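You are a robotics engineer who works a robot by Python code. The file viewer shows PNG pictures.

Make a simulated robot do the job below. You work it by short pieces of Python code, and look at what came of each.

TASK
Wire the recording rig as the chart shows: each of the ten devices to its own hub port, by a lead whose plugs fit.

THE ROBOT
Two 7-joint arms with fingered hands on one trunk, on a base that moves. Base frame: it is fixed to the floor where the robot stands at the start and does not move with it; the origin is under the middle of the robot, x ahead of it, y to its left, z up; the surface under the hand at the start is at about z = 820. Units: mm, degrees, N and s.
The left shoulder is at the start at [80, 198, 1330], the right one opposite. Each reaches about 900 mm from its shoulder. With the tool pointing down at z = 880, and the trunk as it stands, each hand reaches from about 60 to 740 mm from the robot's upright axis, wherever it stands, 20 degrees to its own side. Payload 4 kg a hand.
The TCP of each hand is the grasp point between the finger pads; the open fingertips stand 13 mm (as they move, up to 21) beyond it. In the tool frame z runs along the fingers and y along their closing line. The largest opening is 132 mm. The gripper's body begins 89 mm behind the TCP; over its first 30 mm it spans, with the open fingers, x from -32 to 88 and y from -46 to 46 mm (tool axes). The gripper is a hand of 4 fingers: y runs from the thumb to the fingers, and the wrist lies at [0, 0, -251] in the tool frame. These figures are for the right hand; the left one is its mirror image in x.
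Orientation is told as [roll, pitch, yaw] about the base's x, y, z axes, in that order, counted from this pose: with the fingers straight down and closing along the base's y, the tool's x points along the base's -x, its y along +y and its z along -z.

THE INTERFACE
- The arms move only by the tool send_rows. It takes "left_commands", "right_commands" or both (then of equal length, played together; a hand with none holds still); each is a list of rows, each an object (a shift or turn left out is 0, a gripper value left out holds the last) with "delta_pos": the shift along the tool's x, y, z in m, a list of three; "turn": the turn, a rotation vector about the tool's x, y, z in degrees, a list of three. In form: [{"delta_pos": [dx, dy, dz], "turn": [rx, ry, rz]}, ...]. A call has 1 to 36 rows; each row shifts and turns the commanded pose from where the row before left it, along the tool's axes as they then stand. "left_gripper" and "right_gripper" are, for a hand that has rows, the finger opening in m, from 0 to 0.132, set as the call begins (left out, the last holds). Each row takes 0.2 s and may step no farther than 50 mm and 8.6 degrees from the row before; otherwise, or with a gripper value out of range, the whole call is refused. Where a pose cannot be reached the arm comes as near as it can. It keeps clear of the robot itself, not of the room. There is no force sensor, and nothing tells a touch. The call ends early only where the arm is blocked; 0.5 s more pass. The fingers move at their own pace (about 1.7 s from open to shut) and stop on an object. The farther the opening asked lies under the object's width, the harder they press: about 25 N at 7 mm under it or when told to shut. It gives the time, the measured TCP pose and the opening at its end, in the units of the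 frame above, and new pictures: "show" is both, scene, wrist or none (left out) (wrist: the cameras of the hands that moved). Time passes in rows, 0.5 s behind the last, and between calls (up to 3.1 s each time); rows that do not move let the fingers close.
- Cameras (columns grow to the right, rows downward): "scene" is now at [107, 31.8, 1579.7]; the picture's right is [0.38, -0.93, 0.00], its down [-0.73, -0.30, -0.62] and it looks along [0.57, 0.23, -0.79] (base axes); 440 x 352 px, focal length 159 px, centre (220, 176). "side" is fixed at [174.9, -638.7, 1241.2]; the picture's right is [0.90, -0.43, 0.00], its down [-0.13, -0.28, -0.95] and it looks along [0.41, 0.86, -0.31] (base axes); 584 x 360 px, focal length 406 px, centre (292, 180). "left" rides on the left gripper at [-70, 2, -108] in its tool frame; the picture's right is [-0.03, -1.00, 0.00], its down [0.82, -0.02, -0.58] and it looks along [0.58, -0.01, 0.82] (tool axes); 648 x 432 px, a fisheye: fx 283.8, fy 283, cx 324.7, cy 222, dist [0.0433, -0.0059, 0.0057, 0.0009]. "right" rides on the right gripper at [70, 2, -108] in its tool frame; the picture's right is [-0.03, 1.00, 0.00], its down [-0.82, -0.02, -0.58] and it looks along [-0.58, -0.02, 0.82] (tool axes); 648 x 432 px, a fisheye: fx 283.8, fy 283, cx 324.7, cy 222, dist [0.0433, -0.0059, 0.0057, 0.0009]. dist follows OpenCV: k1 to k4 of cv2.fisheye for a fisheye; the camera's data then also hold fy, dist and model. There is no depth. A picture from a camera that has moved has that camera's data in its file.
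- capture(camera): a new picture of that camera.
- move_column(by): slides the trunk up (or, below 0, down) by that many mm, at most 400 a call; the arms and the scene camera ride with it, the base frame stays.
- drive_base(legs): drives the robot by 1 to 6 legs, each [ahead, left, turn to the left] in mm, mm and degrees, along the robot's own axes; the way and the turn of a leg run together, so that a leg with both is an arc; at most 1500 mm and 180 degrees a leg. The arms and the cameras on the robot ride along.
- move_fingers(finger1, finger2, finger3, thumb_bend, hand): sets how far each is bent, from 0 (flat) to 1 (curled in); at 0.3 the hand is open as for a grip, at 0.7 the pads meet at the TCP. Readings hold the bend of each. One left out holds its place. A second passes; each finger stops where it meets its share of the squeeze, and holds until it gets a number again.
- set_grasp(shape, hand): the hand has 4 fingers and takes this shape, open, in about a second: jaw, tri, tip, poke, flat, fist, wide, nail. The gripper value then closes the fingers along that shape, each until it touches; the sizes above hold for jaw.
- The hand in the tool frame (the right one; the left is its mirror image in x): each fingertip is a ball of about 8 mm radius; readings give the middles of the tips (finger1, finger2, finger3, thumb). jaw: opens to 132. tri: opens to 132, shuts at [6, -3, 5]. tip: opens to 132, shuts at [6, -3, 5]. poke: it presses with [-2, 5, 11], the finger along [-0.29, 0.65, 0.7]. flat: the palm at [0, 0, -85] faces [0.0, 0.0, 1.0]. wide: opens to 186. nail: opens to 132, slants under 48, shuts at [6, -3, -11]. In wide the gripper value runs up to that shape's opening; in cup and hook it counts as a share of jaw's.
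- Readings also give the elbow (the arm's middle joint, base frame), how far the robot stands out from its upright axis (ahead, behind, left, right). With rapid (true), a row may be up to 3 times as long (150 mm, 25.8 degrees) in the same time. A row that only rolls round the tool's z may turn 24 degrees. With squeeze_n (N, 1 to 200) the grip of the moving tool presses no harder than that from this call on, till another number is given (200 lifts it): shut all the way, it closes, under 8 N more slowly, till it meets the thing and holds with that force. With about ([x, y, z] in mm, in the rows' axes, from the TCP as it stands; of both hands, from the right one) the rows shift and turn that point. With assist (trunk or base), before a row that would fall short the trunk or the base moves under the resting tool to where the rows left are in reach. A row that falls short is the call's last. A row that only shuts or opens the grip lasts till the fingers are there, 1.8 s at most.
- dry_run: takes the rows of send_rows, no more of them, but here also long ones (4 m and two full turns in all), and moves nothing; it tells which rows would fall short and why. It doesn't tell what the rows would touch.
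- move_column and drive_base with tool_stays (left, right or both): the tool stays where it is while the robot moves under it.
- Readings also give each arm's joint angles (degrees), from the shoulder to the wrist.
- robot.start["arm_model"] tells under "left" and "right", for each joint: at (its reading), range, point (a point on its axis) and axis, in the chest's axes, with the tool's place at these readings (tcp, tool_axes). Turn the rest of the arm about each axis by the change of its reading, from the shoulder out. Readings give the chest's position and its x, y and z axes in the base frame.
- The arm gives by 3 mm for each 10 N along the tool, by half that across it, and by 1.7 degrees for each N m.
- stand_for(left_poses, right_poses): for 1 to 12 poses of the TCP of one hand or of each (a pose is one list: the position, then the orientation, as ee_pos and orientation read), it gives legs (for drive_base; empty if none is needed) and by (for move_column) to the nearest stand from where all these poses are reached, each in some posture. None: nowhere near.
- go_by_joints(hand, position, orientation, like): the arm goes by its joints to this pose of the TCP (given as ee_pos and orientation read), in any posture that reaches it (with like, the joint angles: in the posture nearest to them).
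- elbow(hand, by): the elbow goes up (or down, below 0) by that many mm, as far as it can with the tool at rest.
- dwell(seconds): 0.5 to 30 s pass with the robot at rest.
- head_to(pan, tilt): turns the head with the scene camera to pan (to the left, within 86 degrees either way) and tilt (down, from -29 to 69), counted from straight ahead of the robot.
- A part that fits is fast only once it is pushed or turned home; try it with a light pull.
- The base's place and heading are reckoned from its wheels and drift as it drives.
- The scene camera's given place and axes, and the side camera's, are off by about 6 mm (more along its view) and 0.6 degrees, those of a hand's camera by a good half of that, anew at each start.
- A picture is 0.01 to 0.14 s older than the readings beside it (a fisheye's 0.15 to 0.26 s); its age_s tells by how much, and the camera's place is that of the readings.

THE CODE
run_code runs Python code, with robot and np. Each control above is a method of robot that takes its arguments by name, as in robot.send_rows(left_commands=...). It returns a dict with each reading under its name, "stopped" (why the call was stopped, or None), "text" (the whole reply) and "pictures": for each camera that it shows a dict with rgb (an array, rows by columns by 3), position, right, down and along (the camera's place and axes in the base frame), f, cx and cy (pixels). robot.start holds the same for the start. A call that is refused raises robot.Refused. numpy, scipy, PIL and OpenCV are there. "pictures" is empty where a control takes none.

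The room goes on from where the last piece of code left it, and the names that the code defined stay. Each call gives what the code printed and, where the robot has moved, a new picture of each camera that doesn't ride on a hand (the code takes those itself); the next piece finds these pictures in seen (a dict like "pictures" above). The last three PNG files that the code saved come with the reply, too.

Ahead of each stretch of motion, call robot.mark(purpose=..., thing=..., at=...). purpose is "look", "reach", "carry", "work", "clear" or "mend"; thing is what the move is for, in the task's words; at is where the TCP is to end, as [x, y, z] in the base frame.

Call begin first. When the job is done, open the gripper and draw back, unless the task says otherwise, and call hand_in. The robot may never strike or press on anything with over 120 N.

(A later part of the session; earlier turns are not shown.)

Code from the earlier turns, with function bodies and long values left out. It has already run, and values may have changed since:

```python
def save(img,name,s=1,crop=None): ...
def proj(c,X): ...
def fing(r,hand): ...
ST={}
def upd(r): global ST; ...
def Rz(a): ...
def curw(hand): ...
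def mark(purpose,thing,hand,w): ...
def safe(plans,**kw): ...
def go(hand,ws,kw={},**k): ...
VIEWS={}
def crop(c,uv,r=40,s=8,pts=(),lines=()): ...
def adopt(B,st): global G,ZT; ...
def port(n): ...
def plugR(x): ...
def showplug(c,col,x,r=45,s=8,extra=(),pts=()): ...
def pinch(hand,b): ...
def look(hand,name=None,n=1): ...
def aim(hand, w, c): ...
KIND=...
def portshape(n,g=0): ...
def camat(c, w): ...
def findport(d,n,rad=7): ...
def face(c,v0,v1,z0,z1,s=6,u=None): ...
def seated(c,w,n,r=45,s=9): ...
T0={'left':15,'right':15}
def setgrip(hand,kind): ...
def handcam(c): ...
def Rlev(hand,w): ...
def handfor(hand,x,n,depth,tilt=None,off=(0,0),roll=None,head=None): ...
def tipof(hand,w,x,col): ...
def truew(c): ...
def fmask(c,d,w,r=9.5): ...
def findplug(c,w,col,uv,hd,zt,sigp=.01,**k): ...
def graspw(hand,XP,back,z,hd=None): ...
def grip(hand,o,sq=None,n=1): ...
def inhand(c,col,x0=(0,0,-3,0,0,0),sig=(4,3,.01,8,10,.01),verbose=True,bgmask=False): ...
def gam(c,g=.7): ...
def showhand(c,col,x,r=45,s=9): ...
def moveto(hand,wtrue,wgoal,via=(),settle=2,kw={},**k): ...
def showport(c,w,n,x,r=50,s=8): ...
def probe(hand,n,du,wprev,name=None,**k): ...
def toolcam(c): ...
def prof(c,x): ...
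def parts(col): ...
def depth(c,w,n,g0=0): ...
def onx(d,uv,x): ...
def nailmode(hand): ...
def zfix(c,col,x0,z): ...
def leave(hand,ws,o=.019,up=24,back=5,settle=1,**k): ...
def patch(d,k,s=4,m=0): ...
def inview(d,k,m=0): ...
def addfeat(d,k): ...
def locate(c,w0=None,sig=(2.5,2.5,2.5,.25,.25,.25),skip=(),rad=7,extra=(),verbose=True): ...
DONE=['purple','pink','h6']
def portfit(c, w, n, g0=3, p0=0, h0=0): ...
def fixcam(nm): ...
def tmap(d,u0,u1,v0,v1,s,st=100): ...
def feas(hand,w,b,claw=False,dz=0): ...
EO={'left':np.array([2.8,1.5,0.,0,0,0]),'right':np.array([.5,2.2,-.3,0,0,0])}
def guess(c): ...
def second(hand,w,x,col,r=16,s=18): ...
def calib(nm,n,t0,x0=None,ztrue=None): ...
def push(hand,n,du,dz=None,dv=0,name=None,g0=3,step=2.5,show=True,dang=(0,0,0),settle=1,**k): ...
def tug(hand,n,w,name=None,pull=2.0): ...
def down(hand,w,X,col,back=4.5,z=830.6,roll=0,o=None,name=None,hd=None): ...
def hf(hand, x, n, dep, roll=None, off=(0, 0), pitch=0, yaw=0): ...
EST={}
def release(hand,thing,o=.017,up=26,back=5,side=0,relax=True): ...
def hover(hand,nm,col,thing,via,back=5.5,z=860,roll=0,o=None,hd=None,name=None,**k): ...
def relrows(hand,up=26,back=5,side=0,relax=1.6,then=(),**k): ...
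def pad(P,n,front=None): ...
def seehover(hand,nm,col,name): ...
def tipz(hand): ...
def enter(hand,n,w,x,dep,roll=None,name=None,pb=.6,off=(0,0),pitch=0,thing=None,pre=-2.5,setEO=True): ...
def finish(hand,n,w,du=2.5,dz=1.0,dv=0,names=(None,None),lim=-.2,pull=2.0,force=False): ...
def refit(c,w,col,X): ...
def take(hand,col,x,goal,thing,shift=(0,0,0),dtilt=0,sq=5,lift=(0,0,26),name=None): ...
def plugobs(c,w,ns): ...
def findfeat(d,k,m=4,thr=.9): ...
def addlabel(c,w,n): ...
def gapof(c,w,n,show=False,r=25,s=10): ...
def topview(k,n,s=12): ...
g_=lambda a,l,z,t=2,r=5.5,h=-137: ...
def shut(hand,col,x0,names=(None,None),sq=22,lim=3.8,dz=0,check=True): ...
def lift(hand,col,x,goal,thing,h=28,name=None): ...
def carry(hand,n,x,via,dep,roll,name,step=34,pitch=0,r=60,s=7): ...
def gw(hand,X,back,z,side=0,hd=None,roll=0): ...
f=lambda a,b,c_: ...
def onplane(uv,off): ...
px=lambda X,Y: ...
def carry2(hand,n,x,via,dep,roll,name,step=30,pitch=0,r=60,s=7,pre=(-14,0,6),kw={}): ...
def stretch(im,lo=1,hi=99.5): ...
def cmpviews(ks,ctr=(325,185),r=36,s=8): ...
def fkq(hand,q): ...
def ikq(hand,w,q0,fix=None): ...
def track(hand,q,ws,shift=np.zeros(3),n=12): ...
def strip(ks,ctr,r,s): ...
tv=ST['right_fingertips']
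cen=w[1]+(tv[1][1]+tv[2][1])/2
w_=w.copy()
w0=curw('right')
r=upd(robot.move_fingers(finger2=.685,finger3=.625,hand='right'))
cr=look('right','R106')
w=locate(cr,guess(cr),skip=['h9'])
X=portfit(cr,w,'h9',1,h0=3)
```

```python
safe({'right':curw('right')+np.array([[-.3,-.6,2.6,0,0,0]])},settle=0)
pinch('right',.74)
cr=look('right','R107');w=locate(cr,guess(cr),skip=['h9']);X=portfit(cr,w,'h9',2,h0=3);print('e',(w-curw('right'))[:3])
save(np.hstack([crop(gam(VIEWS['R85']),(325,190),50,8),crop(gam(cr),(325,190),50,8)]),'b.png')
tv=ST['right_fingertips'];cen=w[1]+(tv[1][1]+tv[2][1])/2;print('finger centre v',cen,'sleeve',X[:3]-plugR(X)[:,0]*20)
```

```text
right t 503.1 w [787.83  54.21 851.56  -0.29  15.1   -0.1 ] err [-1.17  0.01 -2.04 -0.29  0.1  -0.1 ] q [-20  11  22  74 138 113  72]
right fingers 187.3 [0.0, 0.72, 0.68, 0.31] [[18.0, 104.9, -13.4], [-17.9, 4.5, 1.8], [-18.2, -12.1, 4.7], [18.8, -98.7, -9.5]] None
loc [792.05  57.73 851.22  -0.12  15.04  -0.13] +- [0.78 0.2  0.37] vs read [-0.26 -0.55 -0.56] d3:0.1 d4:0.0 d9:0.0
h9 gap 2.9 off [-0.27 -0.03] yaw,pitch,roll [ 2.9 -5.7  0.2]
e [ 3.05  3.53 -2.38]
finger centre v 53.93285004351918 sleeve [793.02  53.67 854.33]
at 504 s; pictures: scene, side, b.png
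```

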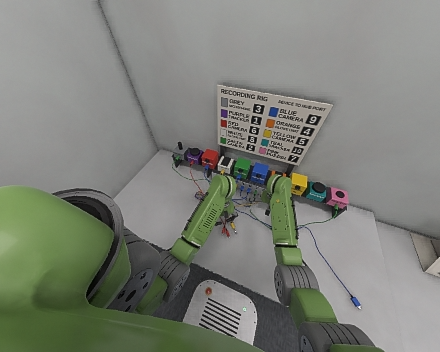

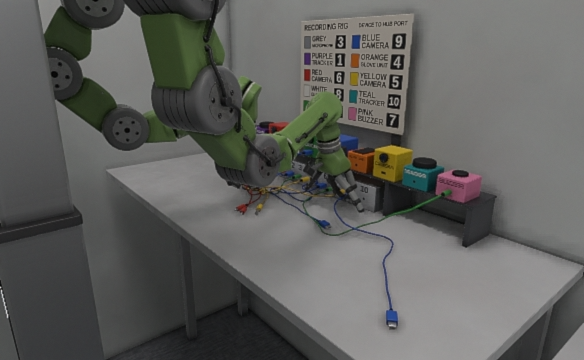

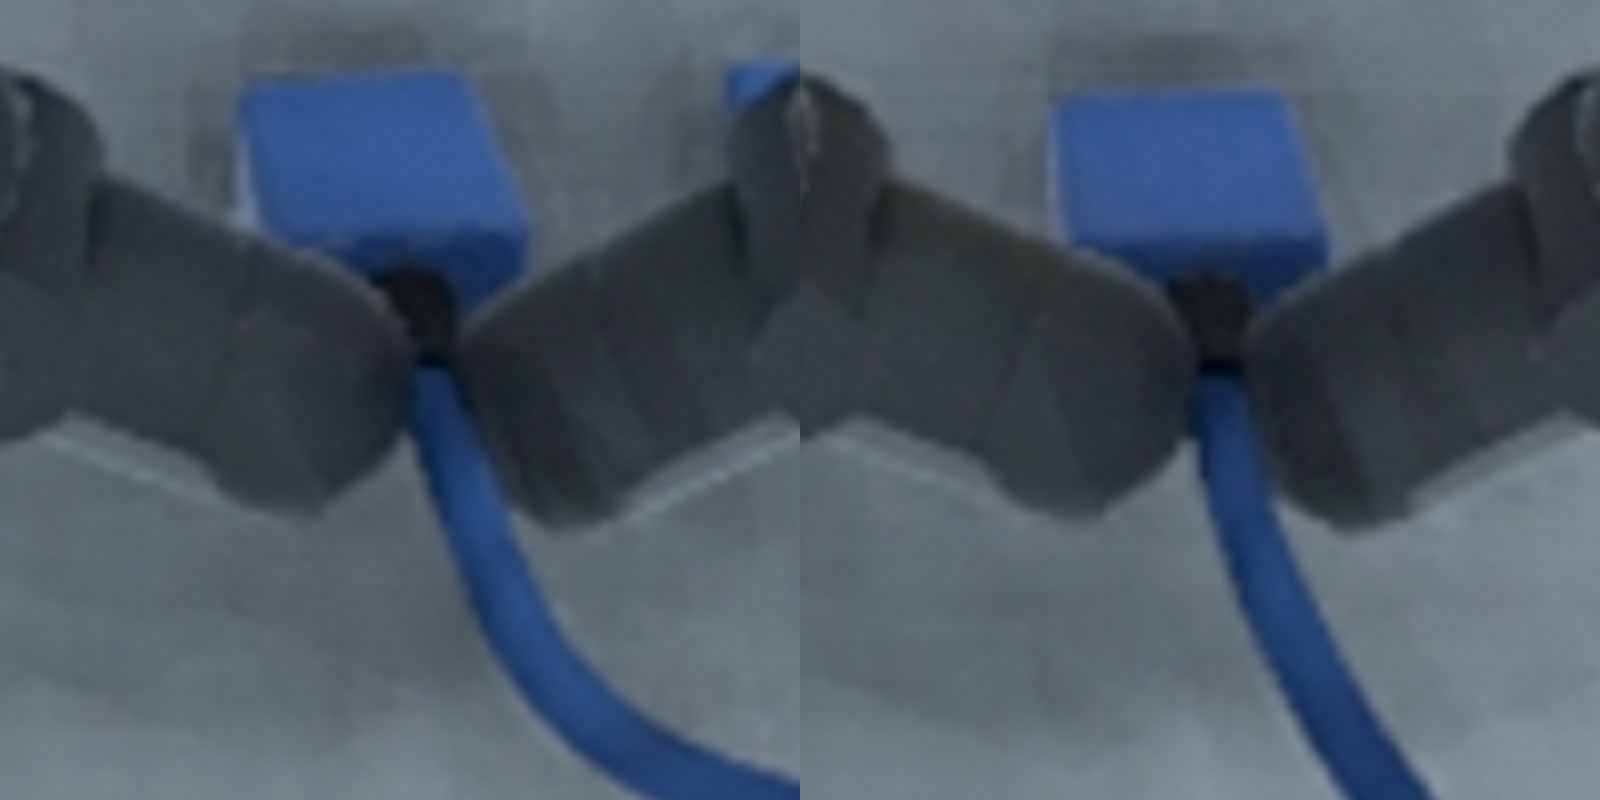

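```python
EO['right'][:3]=[3.3,3.5,-.8]
w0=curw('right');w_=w.copy()
safe({'right':w0+np.array([[.5,1.2,-2.4,0,0,0],[2.0,2.3,-4.3,0,0,0],[4.6,2.5,-4.2,0,0,0],[7.4,2.5,-3.8,0,0,0],[10,2.5,-3.4,0,0,0]])},settle=1)
cr=look('right','R108');w=locate(cr,guess(cr),skip=['h9']);X=portfit(cr,w,'h9',0);print('moved',(w-w_)[:3],'give',(w-curw('right')-EO['right'])[:3]);fing(ST,'right')
save(np.hstack([crop(gam(VIEWS['R88']),(325,190),50,8),crop(gam(cr),(325,190),50,8)]),'b.png');save(np.hstack([topview(k,'h9') for k in ['R106','R107','R108']]),'a.png')
```

```text
right t 505.6 w [794.58  56.55 848.33  -0.39  14.7   -0.1 ] err [-4.42 -0.15 -1.87 -0.39 -0.3  -0.1 ] q [-19  13  21  71 139 111  73]
loc [798.97  60.31 848.34  -0.13  14.85  -0.13] +- [0.76 0.19 0.35] vs read [-1.6  -0.15 -0.27] d3:0.1 d4:0.1 d9:0.0
h9 gap -1.7 off [ 0.16 -0.01] yaw,pitch,roll [ 0.5 -2.5  1.6]
moved [ 6.92  2.58 -2.88] give [-3.33  0.11 -1.06]
right fingers 187.3 [0.0, 0.72, 0.68, 0.31] [[18.0, 104.9, -13.4], [-17.9, 4.5, 1.8], [-18.5, -13.3, 3.6], [18.8, -98.7, -9.5]] None
at 506 s; pictures: scene, side, b.png, a.png
```

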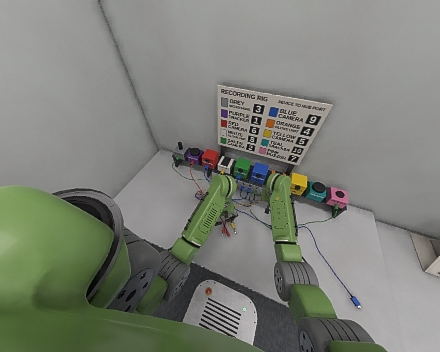

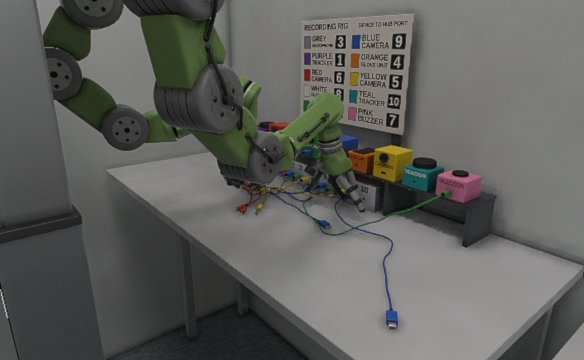

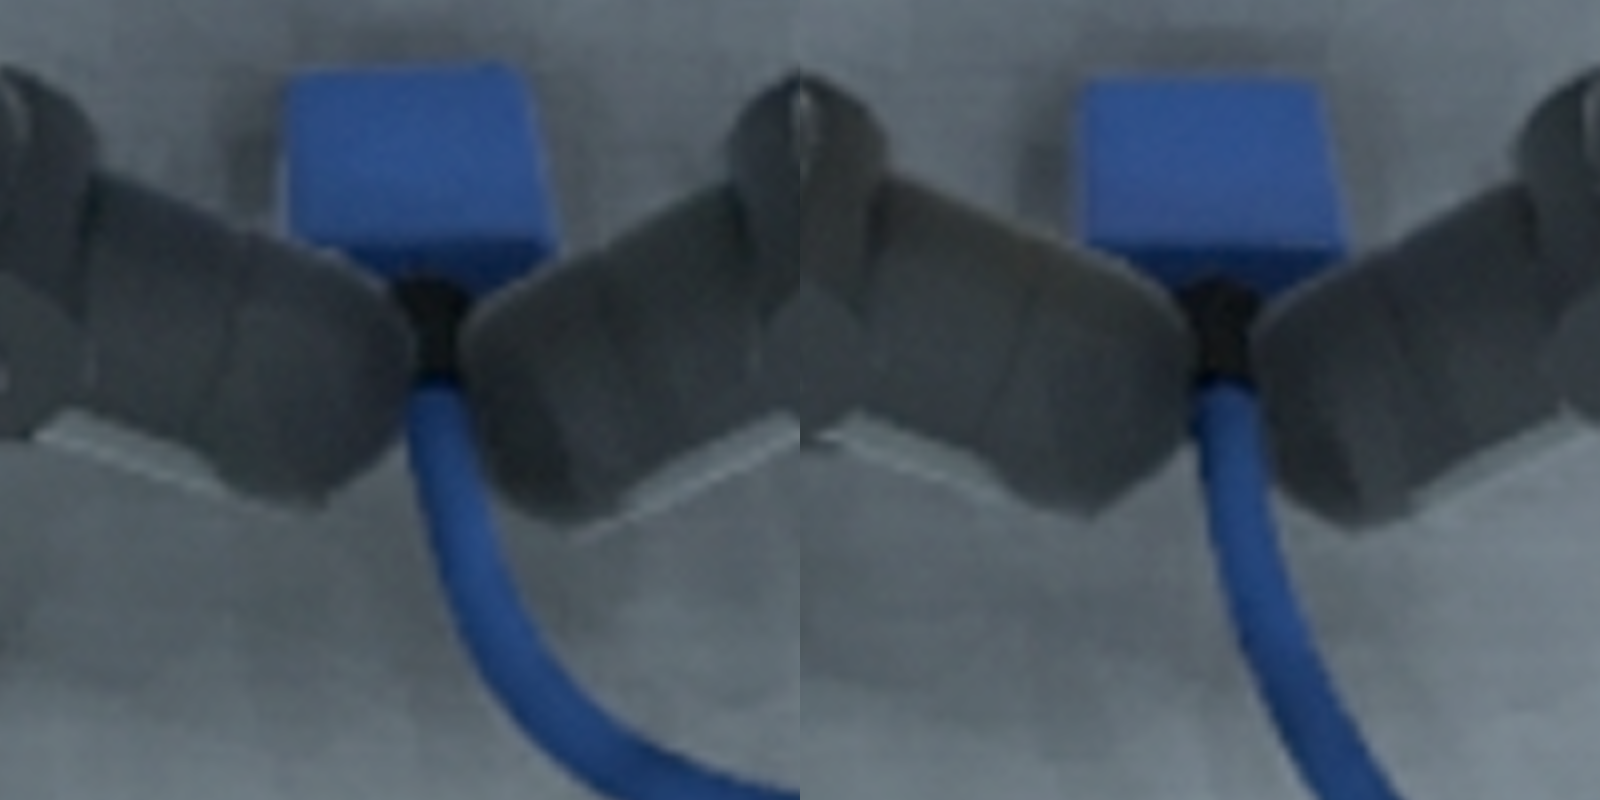

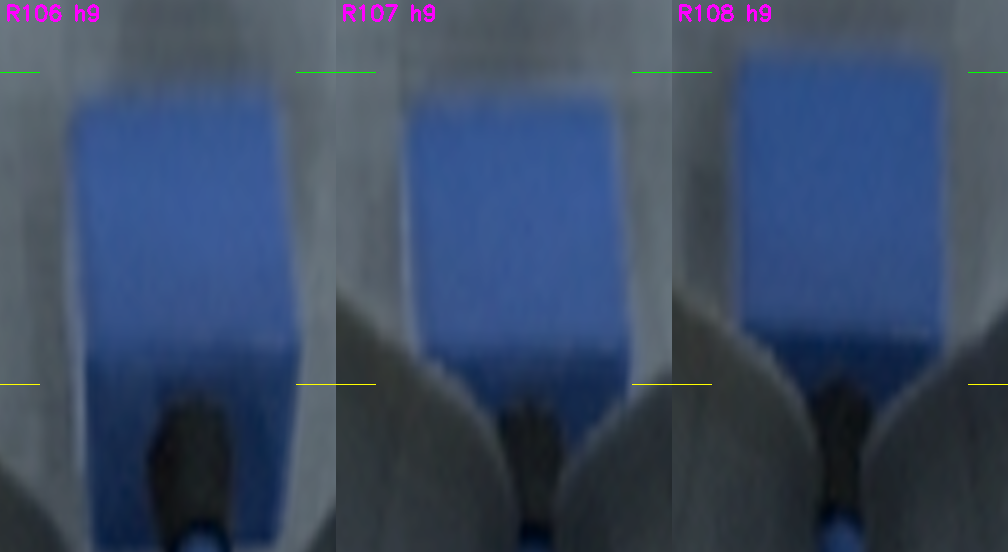

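```python
w_=w.copy()
cr,w,X=push('right','h9',3.2,dz=.1,dv=0,name='R109',g0=-.5,step=2,show=False,settle=0);print('moved',(w-w_)[:3])
if w[0]-w_[0]<1.0:
    cr,w,X=tug('right','h9',w,'R110',pull=3.8)
save(np.hstack([crop(gam(VIEWS['R109']),(325,190),50,8),crop(gam(cr),(325,190),50,8)]),'b.png')
```

```text
right t 506.5 w [795.4   56.96 847.13  -0.41  14.4   -0.19] err [-6.8   0.26 -3.17 -0.41 -0.6  -0.19] q [-19  14  20  70 139 111  73]
h9 gap -1.4 off [-0.02 -0.  ] yaw,pitch,roll [ 0.5 -0.7  0. ]
w [798.28  60.29 847.55  -0.4   14.55  -0.22] give [-7.2  0.1 -2. ] ['d3', 'd4', 'd9'] [  4.1 -13.3]
moved [-0.69 -0.02 -0.79]
right t 507.3 w [792.65  56.63 847.93  -0.32  15.3   -0.19] err [ 1.46 -0.07  1.1  -0.32  0.3  -0.19] q [-20  12  21  72 139 111  73]
h9 gap -1.4 off [ 0.04 -0.  ] yaw,pitch,roll [ 0.2 -0.2  1.4]
tug: hand moved [-1.09  0.08 -0.61] give [2.7 0.2 0.9]
at 507 s; pictures: scene, side, b.png
```

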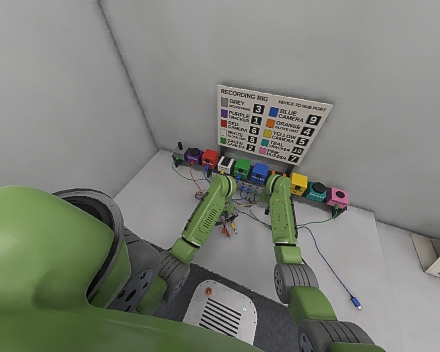

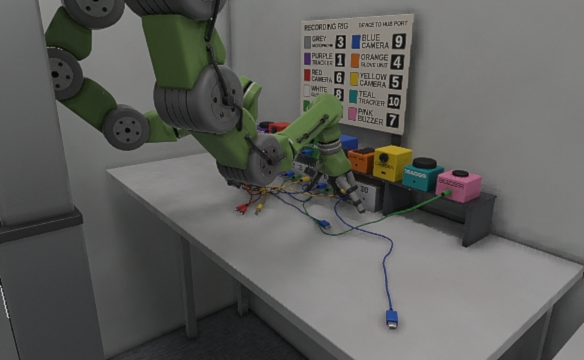

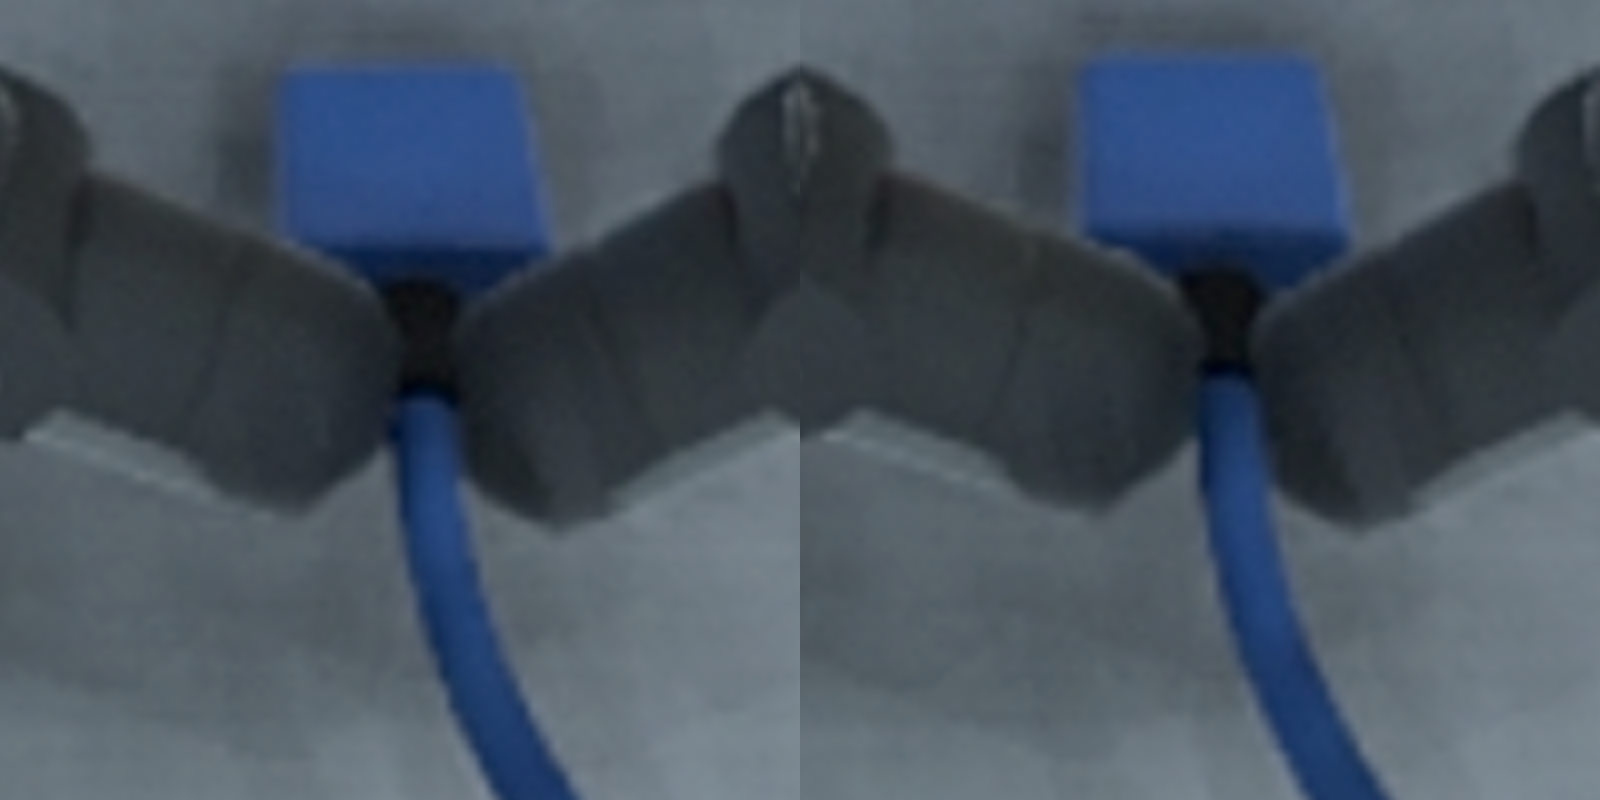

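```python
DONE.append('h9')
mark('clear','hub port 9 plug','right',curw('right')+[-30,-15,70,0,0,0])
r=upd(robot.move_fingers(finger2=.69,finger3=.64,hand='right'));fing(r,'right')
sc=fixcam('scene');sd=fixcam('side')
save(np.vstack([tmap(sc,420,840,-460,160,2,50),tmap(sd,420,840,-460,160,2,50)]),'a.png')
w0=curw('right')
go('right',[w0+[-2,0,12,0,0,0],w0+[-14,-3,48,0,0,0]],step=16,kw=dict(settle=0))
cr=look('right','R111');w=locate(cr,guess(cr));save(gam(cr)['rgb'],'b.png',2)
save(np.vstack([gapof(cr,w,n) for n in ['h6','h7','h9']]),'c.png',.8)
```

```text
right fingers 187.3 [0.0, 0.7, 0.64, 0.31] [[18.0, 104.9, -13.4], [-18.4, 8.8, 4.6], [-18.1, -18.1, 5.2], [18.8, -98.7, -9.5]] None
right t 509.9 w [775.62  56.49 895.86  -0.19  15.1   -0.1 ] err [-1.56  2.79  1.03 -0.19  0.1  -0.1 ] q [-20   8  28  78 132 123  66]
loc [780.63  59.07 894.43  -0.14  14.99  -0.03] +- [0.13 0.11 0.14] vs read [0.25 0.63 0.02] teal:0.0 orange:0.1 d1:0.1 d2:0.0 d3:0.0 d6:0.1 d7:0.0 d9:0.3 tteal:0.0 tgreenL:0.1 tgreenR:0.1
h6 gap 0.4 [ 0.2 -0.2] [1.  0.8]
h7 gap -0.4 [ 0.3 -0.4] [ 0.3 -0.2]
h9 gap -0.6 [-0.  -0.1] [0.4 0. ]
at 510 s; pictures: scene, side, a.png, b.png, c.png
```

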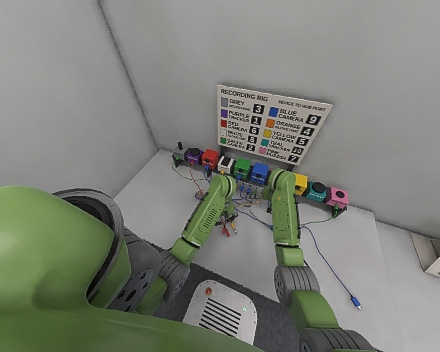

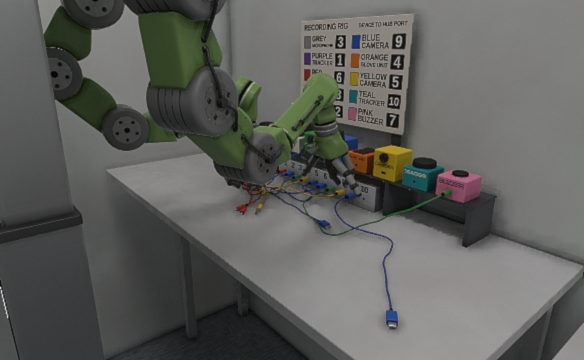

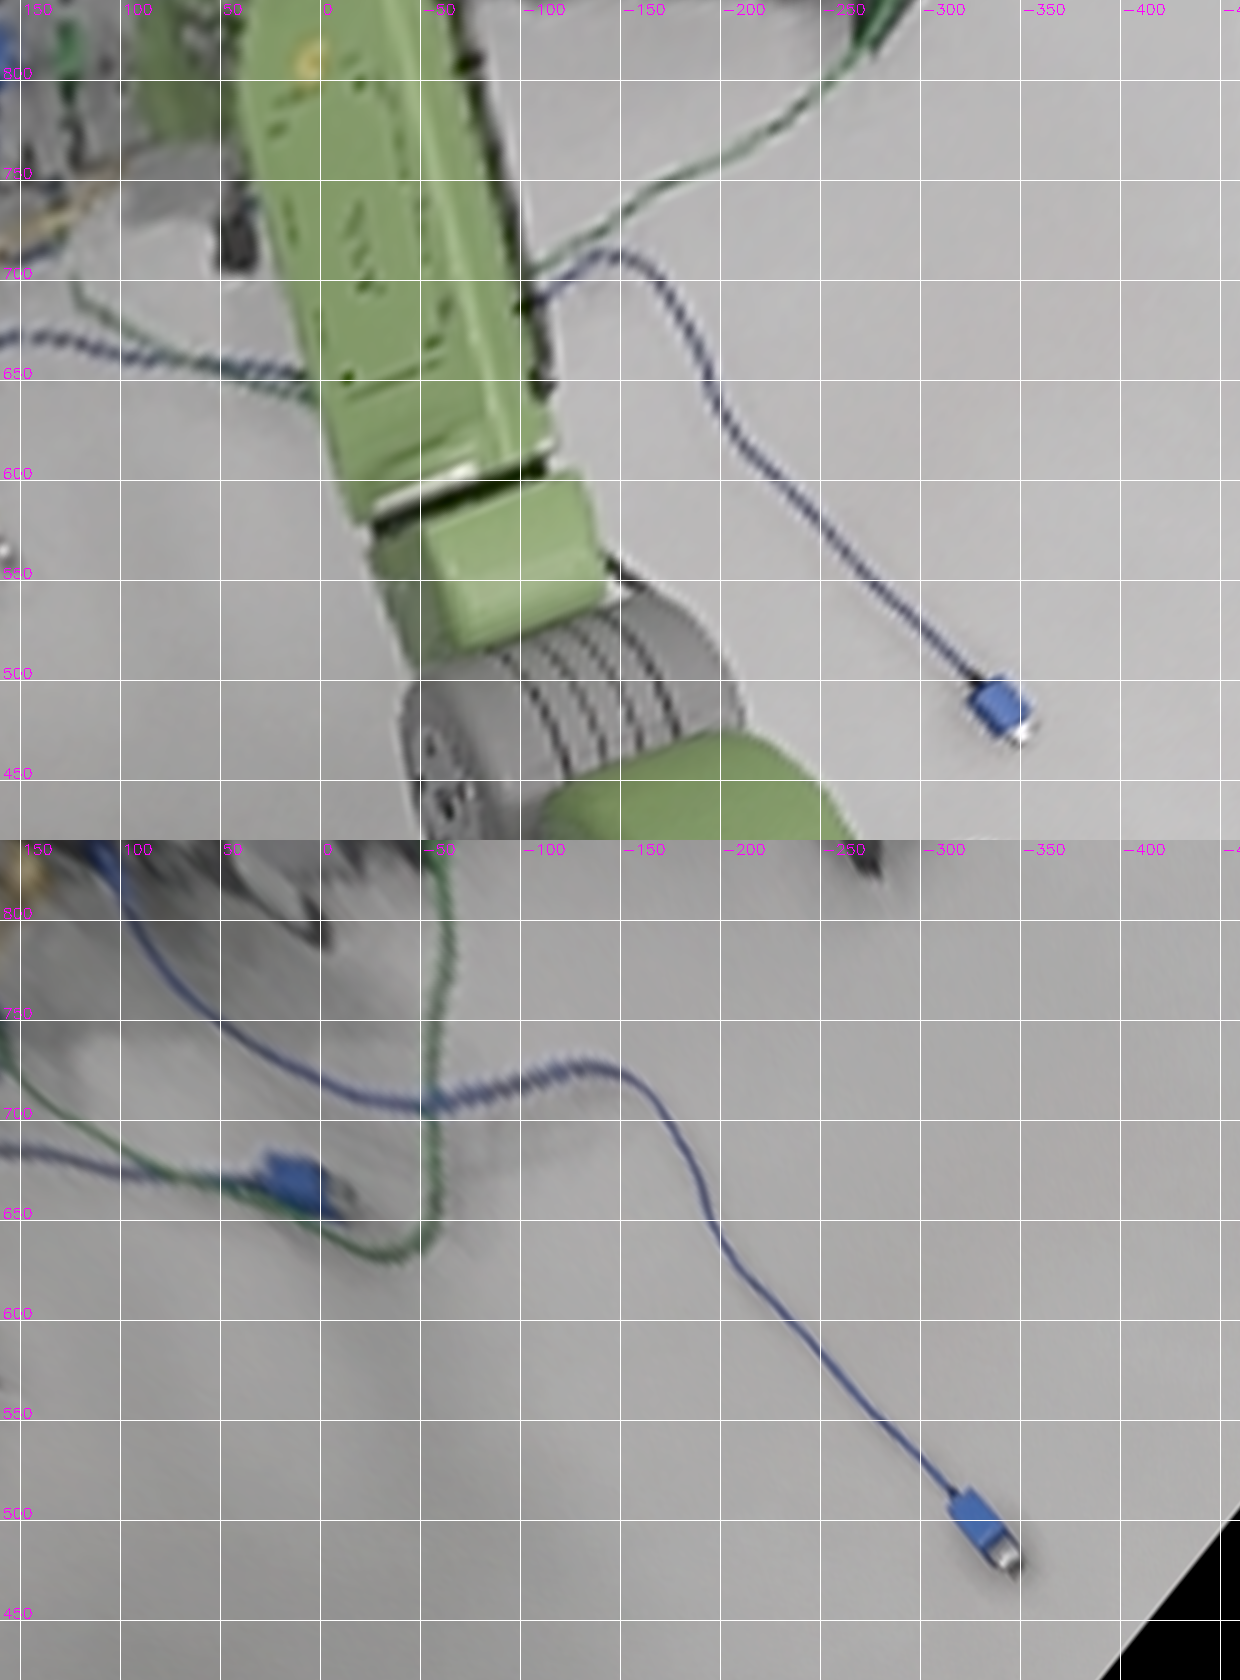

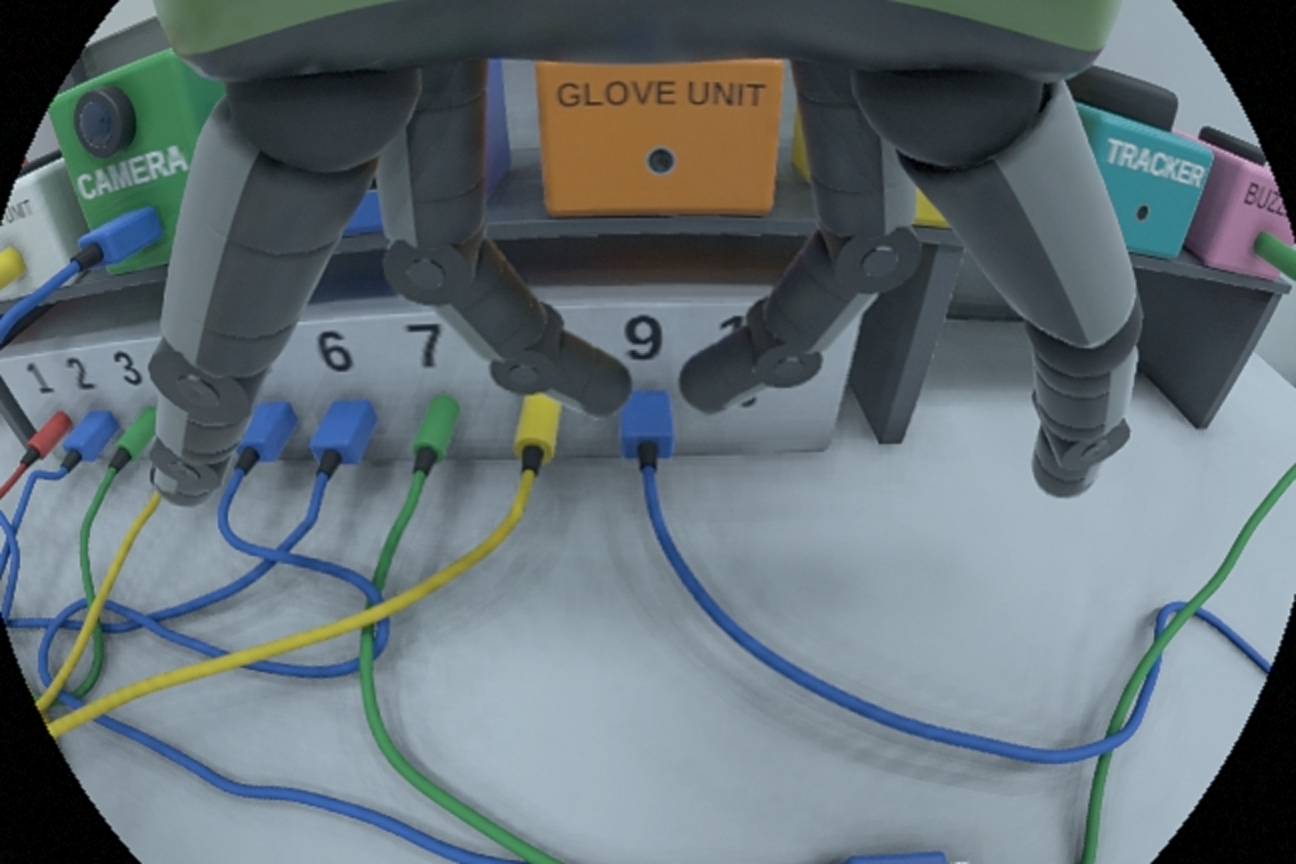

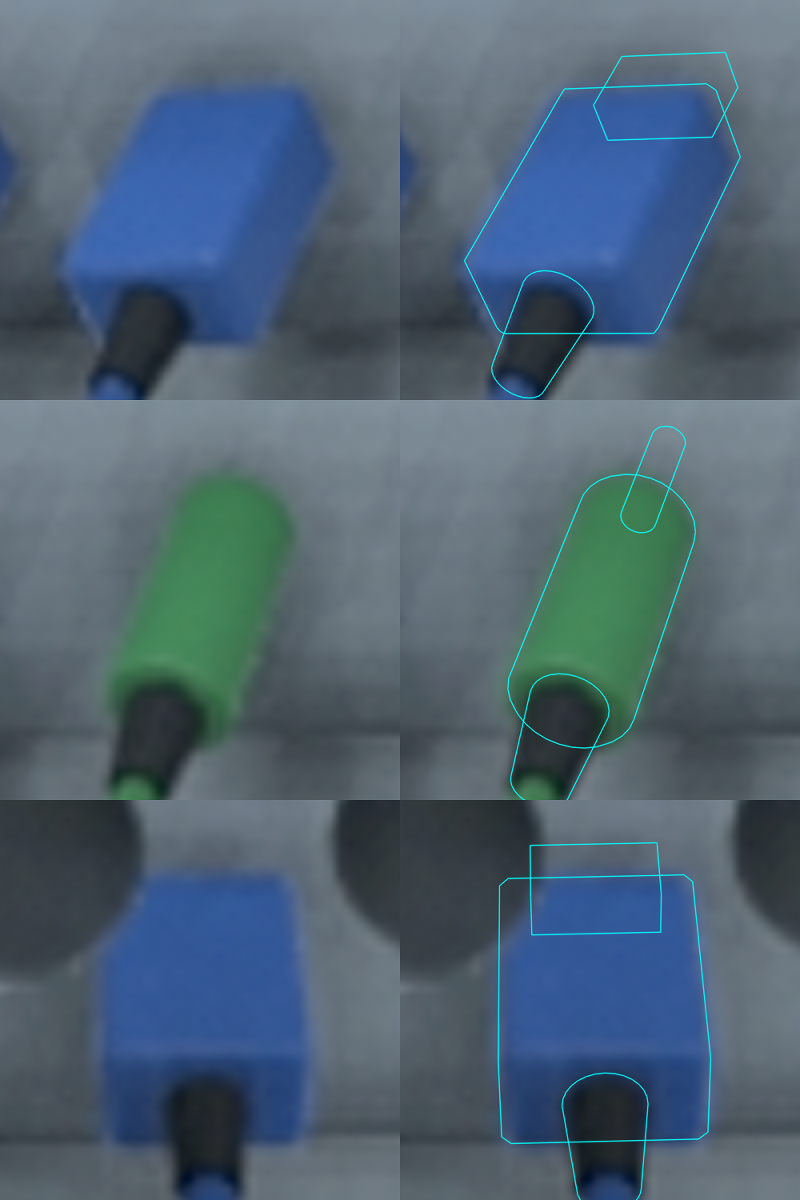

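```python
def visible(c,w,n,mar=6):
    d=camat(c,w);P=proj(d,port(n)+np.array([[-1,0,4],[-26,0,4],[-26,0,-4],[-13,8,0],[-13,-8,0]]))
    if (P[:,0]<15).any() or (P[:,0]>633).any() or (P[:,1]<45).any() or (P[:,1]>425).any(): return False
    if np.linalg.norm(d['position']-port(n))>260: return False
    im=c['rgb'].astype(int);col=KIND[n]
    P=proj(d,port(n)+np.array([[-3,0,4],[-10,0,4],[-23,0,4],[-13,5,3],[-13,-5,3]]));px_=np.array([im[int(p[1]),int(p[0])] for p in P])
    sat=(px_.max(1)-px_.min(1))/(px_.max(1)+1);return bool((sat>.42).all())
import io,contextlib
def gap1(k,n):
    c=VIEWS[k];w_=c['w'];d=camat(c,w_)
    with contextlib.redirect_stdout(io.StringIO()):
        X_=portfit(c,w_,n,0)
    a=plugR(X_)[:,0];return (G[1]-X_[0])/a[0]-13,X_[3],X_[4]
for n in ['h6','h5','h2']:
    out=[]
    for k,c in VIEWS.items():
        if 'w' in c and 'tips' in c and c.get('t',0)>150 and len(c.get('ob',{}))>=3 and visible(c,c['w'],n):
            try: out.append('%s t%d: %.1f y%.0f p%.0f'%((k,c['t'])+gap1(k,n)))
            except Exception as e: pass
    print(n,' | '.join(out))
```

```text
h6 R47 t162: -8.8 y-2 p21 | R53 t172: -16.0 y5 p27 | L66 t196: -0.1 y-1 p0 | L67 t198: -0.2 y-1 p0 | L68 t200: 0.1 y-2 p-0 | L69 t204: 0.2 y-2 p-0 | L70 t205: 0.2 y-2 p-0 | L71 t207: 0.2 y-1 p0 | L72 t209: 0.8 y-9 p-0 | L73 t212: -0.2 y-2 p0 | L74 t214: -0.1 y-2 p0 | L75 t215: -0.3 y-1 p1 | L76 t216: -0.0 y-2 p0 | L84 t230: -0.2 y-1 p1 | L85 t232: -0.2 y-2 p0 | L86 t233: -0.4 y-1 p1 | L87 t234: -0.2 y-2 p0 | L168 t456: 0.3 y-2 p1 | R111 t509: 0.4 y1 p1
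h5 R79 t384: 10.4 y2 p-4 | R80 t385: 5.2 y1 p-3 | R81 t386: 3.6 y3 p-3 | R82 t387: 3.0 y4 p-5 | R83 t389: 2.7 y3 p-1 | R84 t391: 3.0 y7 p-1 | R86 t394: -0.0 y2 p-4 | R87 t395: -1.2 y-0 p-5 | R88 t396: -0.9 y-0 p-2 | R89 t397: -0.7 y0 p-1 | R90 t398: -0.5 y0 p-1 | R91 t400: -0.6 y1 p0 | L168 t456: -0.1 y-0 p-0 | R111 t509: -0.2 y-1 p0
h2 L73 t212: 3.8 y1 p2 | L74 t214: 1.8 y2 p-1 | L75 t215: -0.8 y0 p-1 | L76 t216: -0.9 y-0 p-0 | L77 t219: -0.4 y-1 p-1 | L80 t221: -0.5 y1 p2 | L81 t223: -0.6 y0 p2 | L82 t225: -0.4 y0 p2 | L83 t227: -0.4 y0 p2 | R91 t400: -0.0 y2 p-0
at 510 s; pictures: none, as the robot has not moved
```

```python
setgrip('right','nail');T0['right']=2;EO['right'][:3]=[2.5,2.5,-1]
EST['BA2']=np.array([502,-328,824.6,-133,0,0.]);print(curw('right'))
wg=graspw('right',EST['BA2'],6.5,860)-EO['right']
mark('reach','blue lead plug for the blue camera','right',graspw('right',EST['BA2'],6.5,830))
go('right',[[715,15,950,-15,9,0],[585,-215,930,-90,3,0],wg+[3,4,16,6,0,0],wg],step=40,ang=8.2,kw=dict(settle=2,right_gripper=.025));fing(ST,'right')
cr=look('right','R112');w=locate(cr,guess(cr))
XA=findplug(cr,w,'blue',EST['BA2'][:3],-133,819.5);XA=refit(cr,w,'blue',XA);print(XA,w)
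save(showplug(gam(camat(cr,w)),'blue',XA,60,6),'a.png');save(gam(cr)['rgb'],'b.png',1.5)
```

```text
[773.04  53.7  910.28   0.    15.     0.  ]
right t 514.8 w [ 503.29 -325.14  861.16 -132.86    1.8     0.  ] err [-0.64  0.61  0.16  0.14 -0.2   0.  ] q [ 40 -13  23 104 114 152 118]
right nail 23.8 [0.68, 0.68, 0.68, 0.53] [[17.8, 20.2, -11.5], [-18.3, 20.3, -11.0], [-18.7, -20.2, -11.8], [18.9, -19.5, -10.1]] None
no landmarks
plug [ 500.54 -333.99  824.5  -139.      0.      0.  ] +- [0.04 0.04 0.01 0.12 0.01 0.01] rms 0.062
plug [ 500.41 -334.13  824.27 -139.02    0.      0.  ] +- [0.14 0.16 0.26 0.12 0.01 0.01] rms 0.062
[ 500.41 -334.13  824.27 -139.02    0.      0.  ] [ 506.56 -322.83  860.01 -132.92    1.89   -0.01]
at 515 s; pictures: scene, side, a.png, b.png
```

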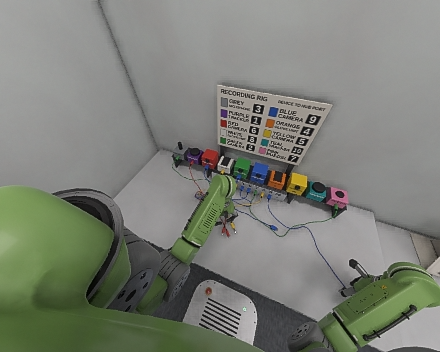

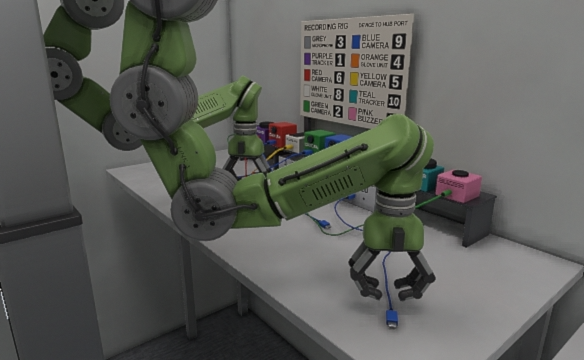

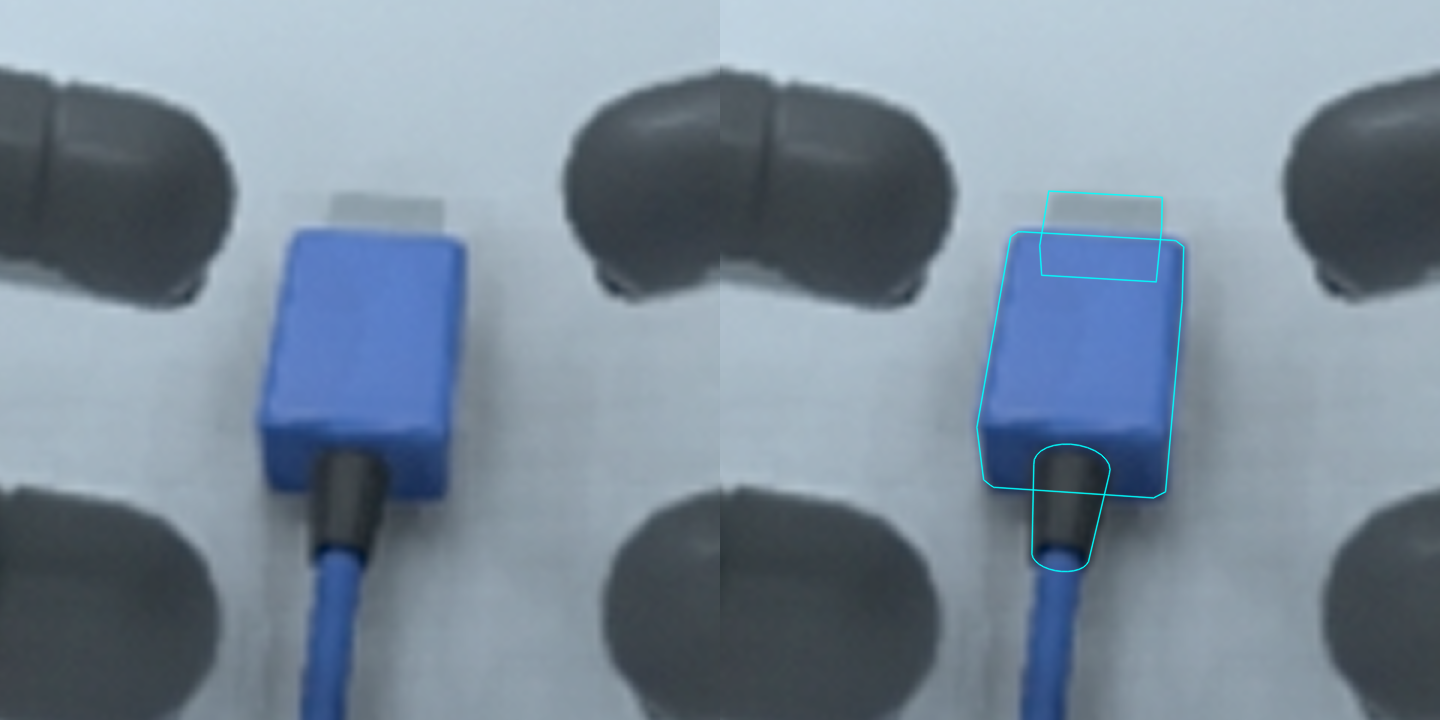

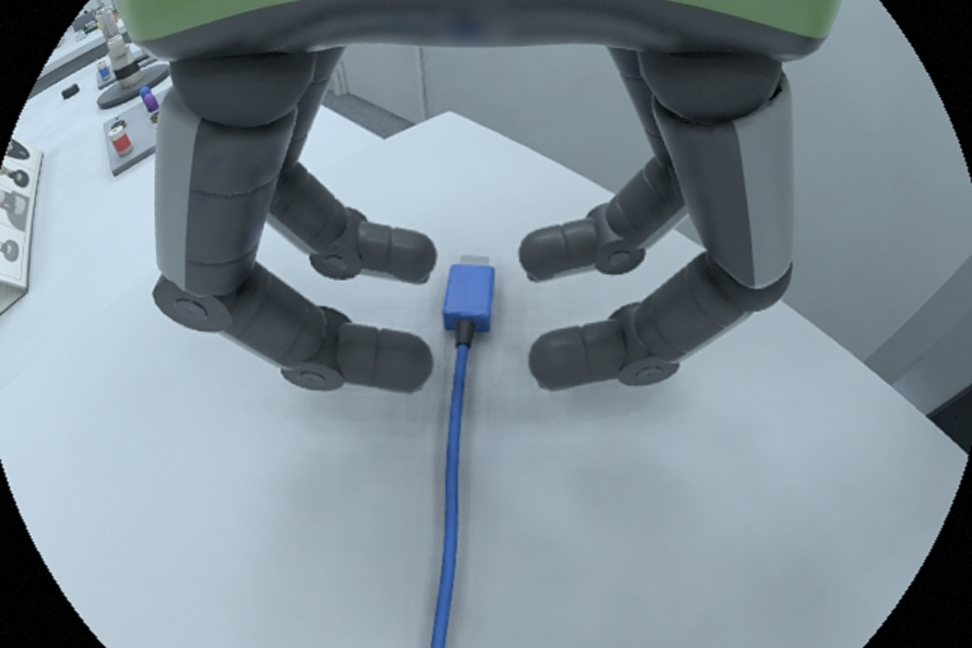

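```python
wg=graspw('right',XA,7.0,828.4)
moveto('right',w,wg,via=[wg+[0,0,13,0,0,0]],step=12,settle=2)
cr=look('right','R113');x=inhand(cr,'blue',[7,0,-4.5,0,0,0],sig=(4,3,3,8,.01,3));tipz('right');a0=showhand(cr,'blue',x,60,6)
if abs(x[1])<3 and 4<x[0]<10 and x[2]>-7:
    w0=curw('right');Rh=Rz(w0[3]);dz=min(0,x[2]+3.9)
    if abs(x[1])>1.2 or dz<-.6 or abs(x[0]-7)>1.5: safe({'right':np.array([f(x[0]-7,x[1],dz)])},settle=0)
    safe({'right':np.array([curw('right')])},settle=1,squeeze_n=16,right_gripper=0);fing(ST,'right');tipz('right')
    cr=look('right','R114');x=inhand(cr,'blue',[7,0,-3.5,0,0,0],sig=(4,3,3,8,1.5,3));a0=np.vstack([a0,showhand(cr,'blue',x,60,6)])
save(a0,'a.png',.8)
```

```text
right t 516.1 w [ 502.4  -333.64  831.02 -138.86    2.      0.1 ] err [-0.67 -1.18  1.63  0.24 -0.11  0.09] q [ 41  -8  14 104 123 142 132]
inhand [ 5.09 -1.17 -3.17 -0.61  0.   -0.27] gap 24.8 tips y 168.9 ctr y 167.2 cord 0 rms 0.058
tip z [830.3, 831.1, 831.8, 828.8]
right t 516.7 w [ 502.65 -329.16  829.32 -138.86    2.      0.2 ] err [-1.1   1.17 -0.07  0.24 -0.11  0.19] q [ 41  -8  14 104 123 142 132]
right t 517.6 w [ 502.3  -328.98  829.52 -138.86    2.      0.1 ] err [-1.45  1.34  0.13  0.24 -0.11  0.09] q [ 41  -9  14 104 122 142 132]
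right nail 11.6 [0.73, 0.71, 0.71, 0.58] [[17.6, 9.3, -10.8], [-17.9, 15.9, -9.6], [-18.0, -16.4, -10.0], [18.2, -11.8, -10.0]] None
tip z [828.1, 828.1, 828.5, 827.2]
inhand [ 8.38 -0.01 -3.59  0.74  1.01  1.04] gap 20.0 tips y 172.0 ctr y 163.3 cord 4 rms 0.064
at 518 s; pictures: scene, side, a.png
```

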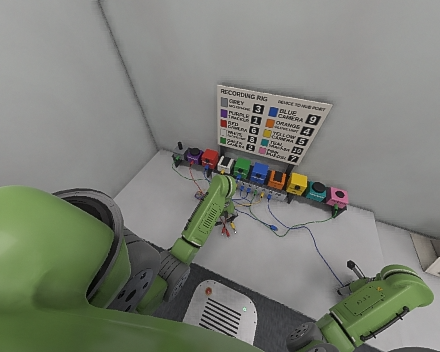

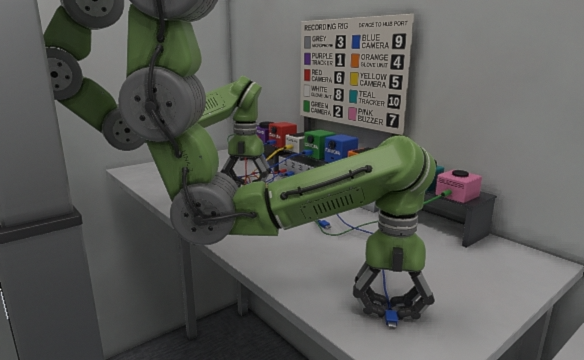

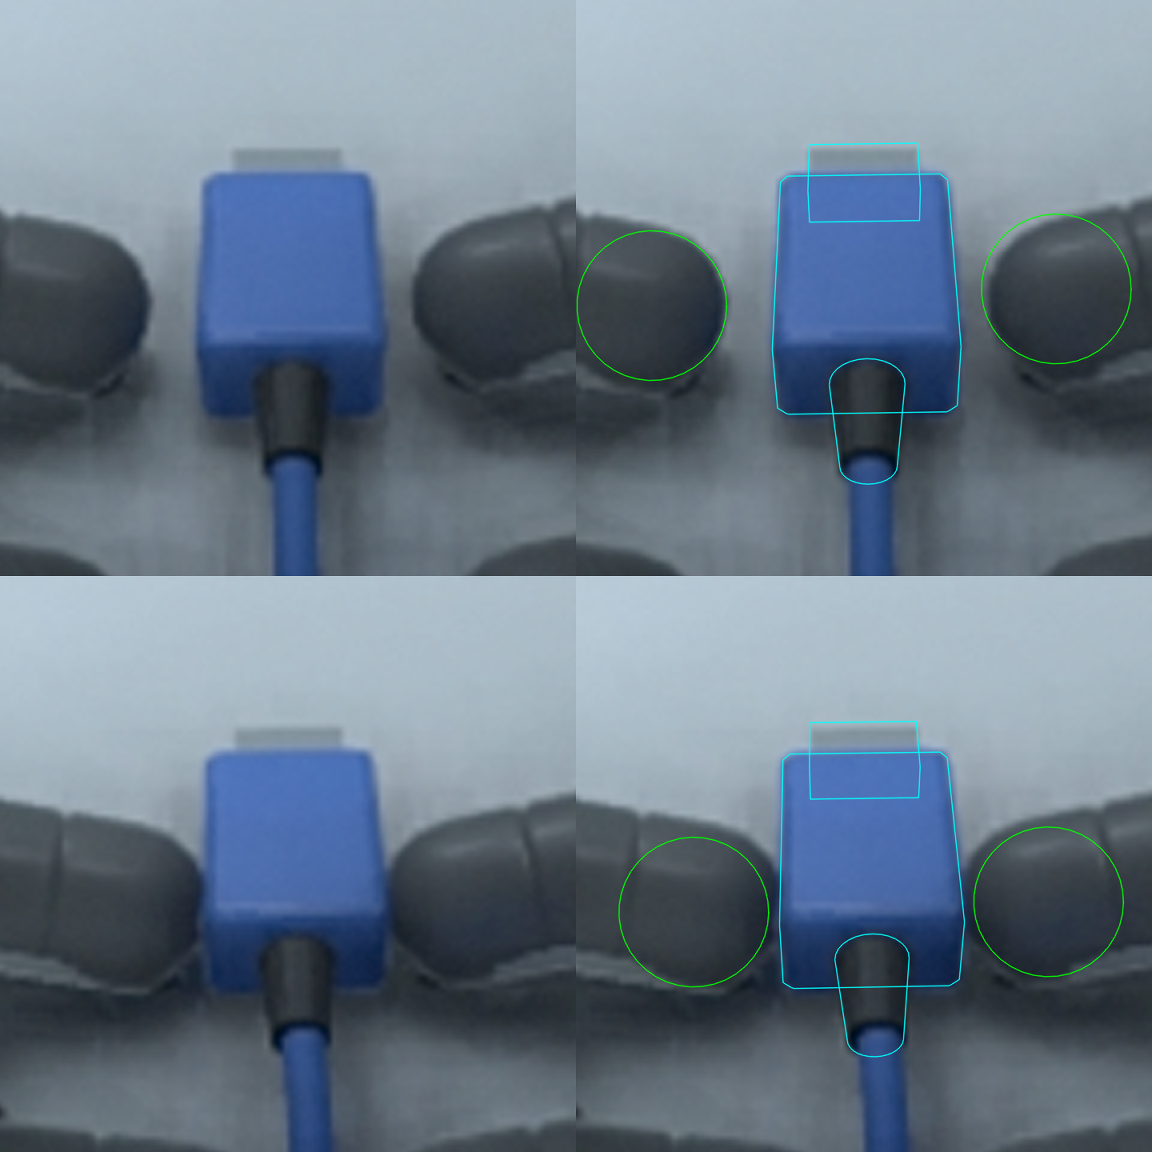

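```python
cr,x=lift('right','blue',x,'blue','blue lead plug to the blue camera',h=30,name='R115');print(x)
a0=showhand(cr,'blue',x,60,6)
if 4<x[0]<11 and x[2]>-5 and abs(x[4])<6:
    EO['right'][:3]=[3.5,4,-1]
    cr,w,x=carry2('right','blue',x,[[535,-280,915,-120,2,0],[610,-100,955,-60,2,0],[700,90,962,-10,2,0]],-8,None,'R116',step=34,pre=(-22,-4,3),kw=dict(right_gripper=0,squeeze_n=200))
    addlabel(cr,w,'blue');print(w-curw('right'))
save(a0,'c.png')
```

```text
right t 519.2 w [ 502.91 -329.03  859.32 -138.86    2.      0.1 ] err [-0.84  1.3  -0.07  0.24 -0.11  0.09] q [ 41 -11  21 104 114 152 124]
inhand [ 8.25 -0.46 -2.44  1.65  2.97  0.21] gap 15.6 tips y 165.4 ctr y 161.7 cord 4 rms 0.059
right nail 3.1 [0.76, 0.72, 0.72, 0.85] [[18.1, 5.4, -9.8], [-18.6, 13.9, -11.6], [-18.0, -15.3, -12.0], [17.5, -8.2, -9.8]] None
[ 8.25 -0.46 -2.44  1.65  2.97  0.21]
goal [791.62 143.49 941.87  -1.65  -0.97  -0.21] (np.float64(580.404817599977), np.float64(25.730293367551294), np.float64(75.37895416606254))
right t 525.7 w [785.87 141.8  943.32  -1.76  -0.9   -0.1 ] err [-2.25  2.3   0.45 -0.11  0.07  0.11] q [-26  30  32  44 129 136  67]
right nail 2.0 [0.77, 0.72, 0.72, 0.86] [[18.0, 1.7, -12.1], [-18.6, 13.9, -11.6], [-18.5, -14.5, -11.1], [18.8, -5.3, -11.3]] None
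loc [789.99 146.52 941.65  -1.55  -1.    -0.23] +- [0.2  0.12 0.19] vs read [-0.77  1.58 -0.12] teal:0.1 yellow:0.0 blue:0.0 d2:0.1
inhand [-5.94 -0.1  14.26  1.07  6.43  2.6 ] gap 14.6 tips y 166.8 ctr y 155.8 cord 11 rms 0.166
tip [-22.95   3.65  18.44]
[ 1.87  7.02 -1.22  0.1  -0.03 -0.02]
at 526 s; pictures: scene, side, a.png, b.png, c.png
```

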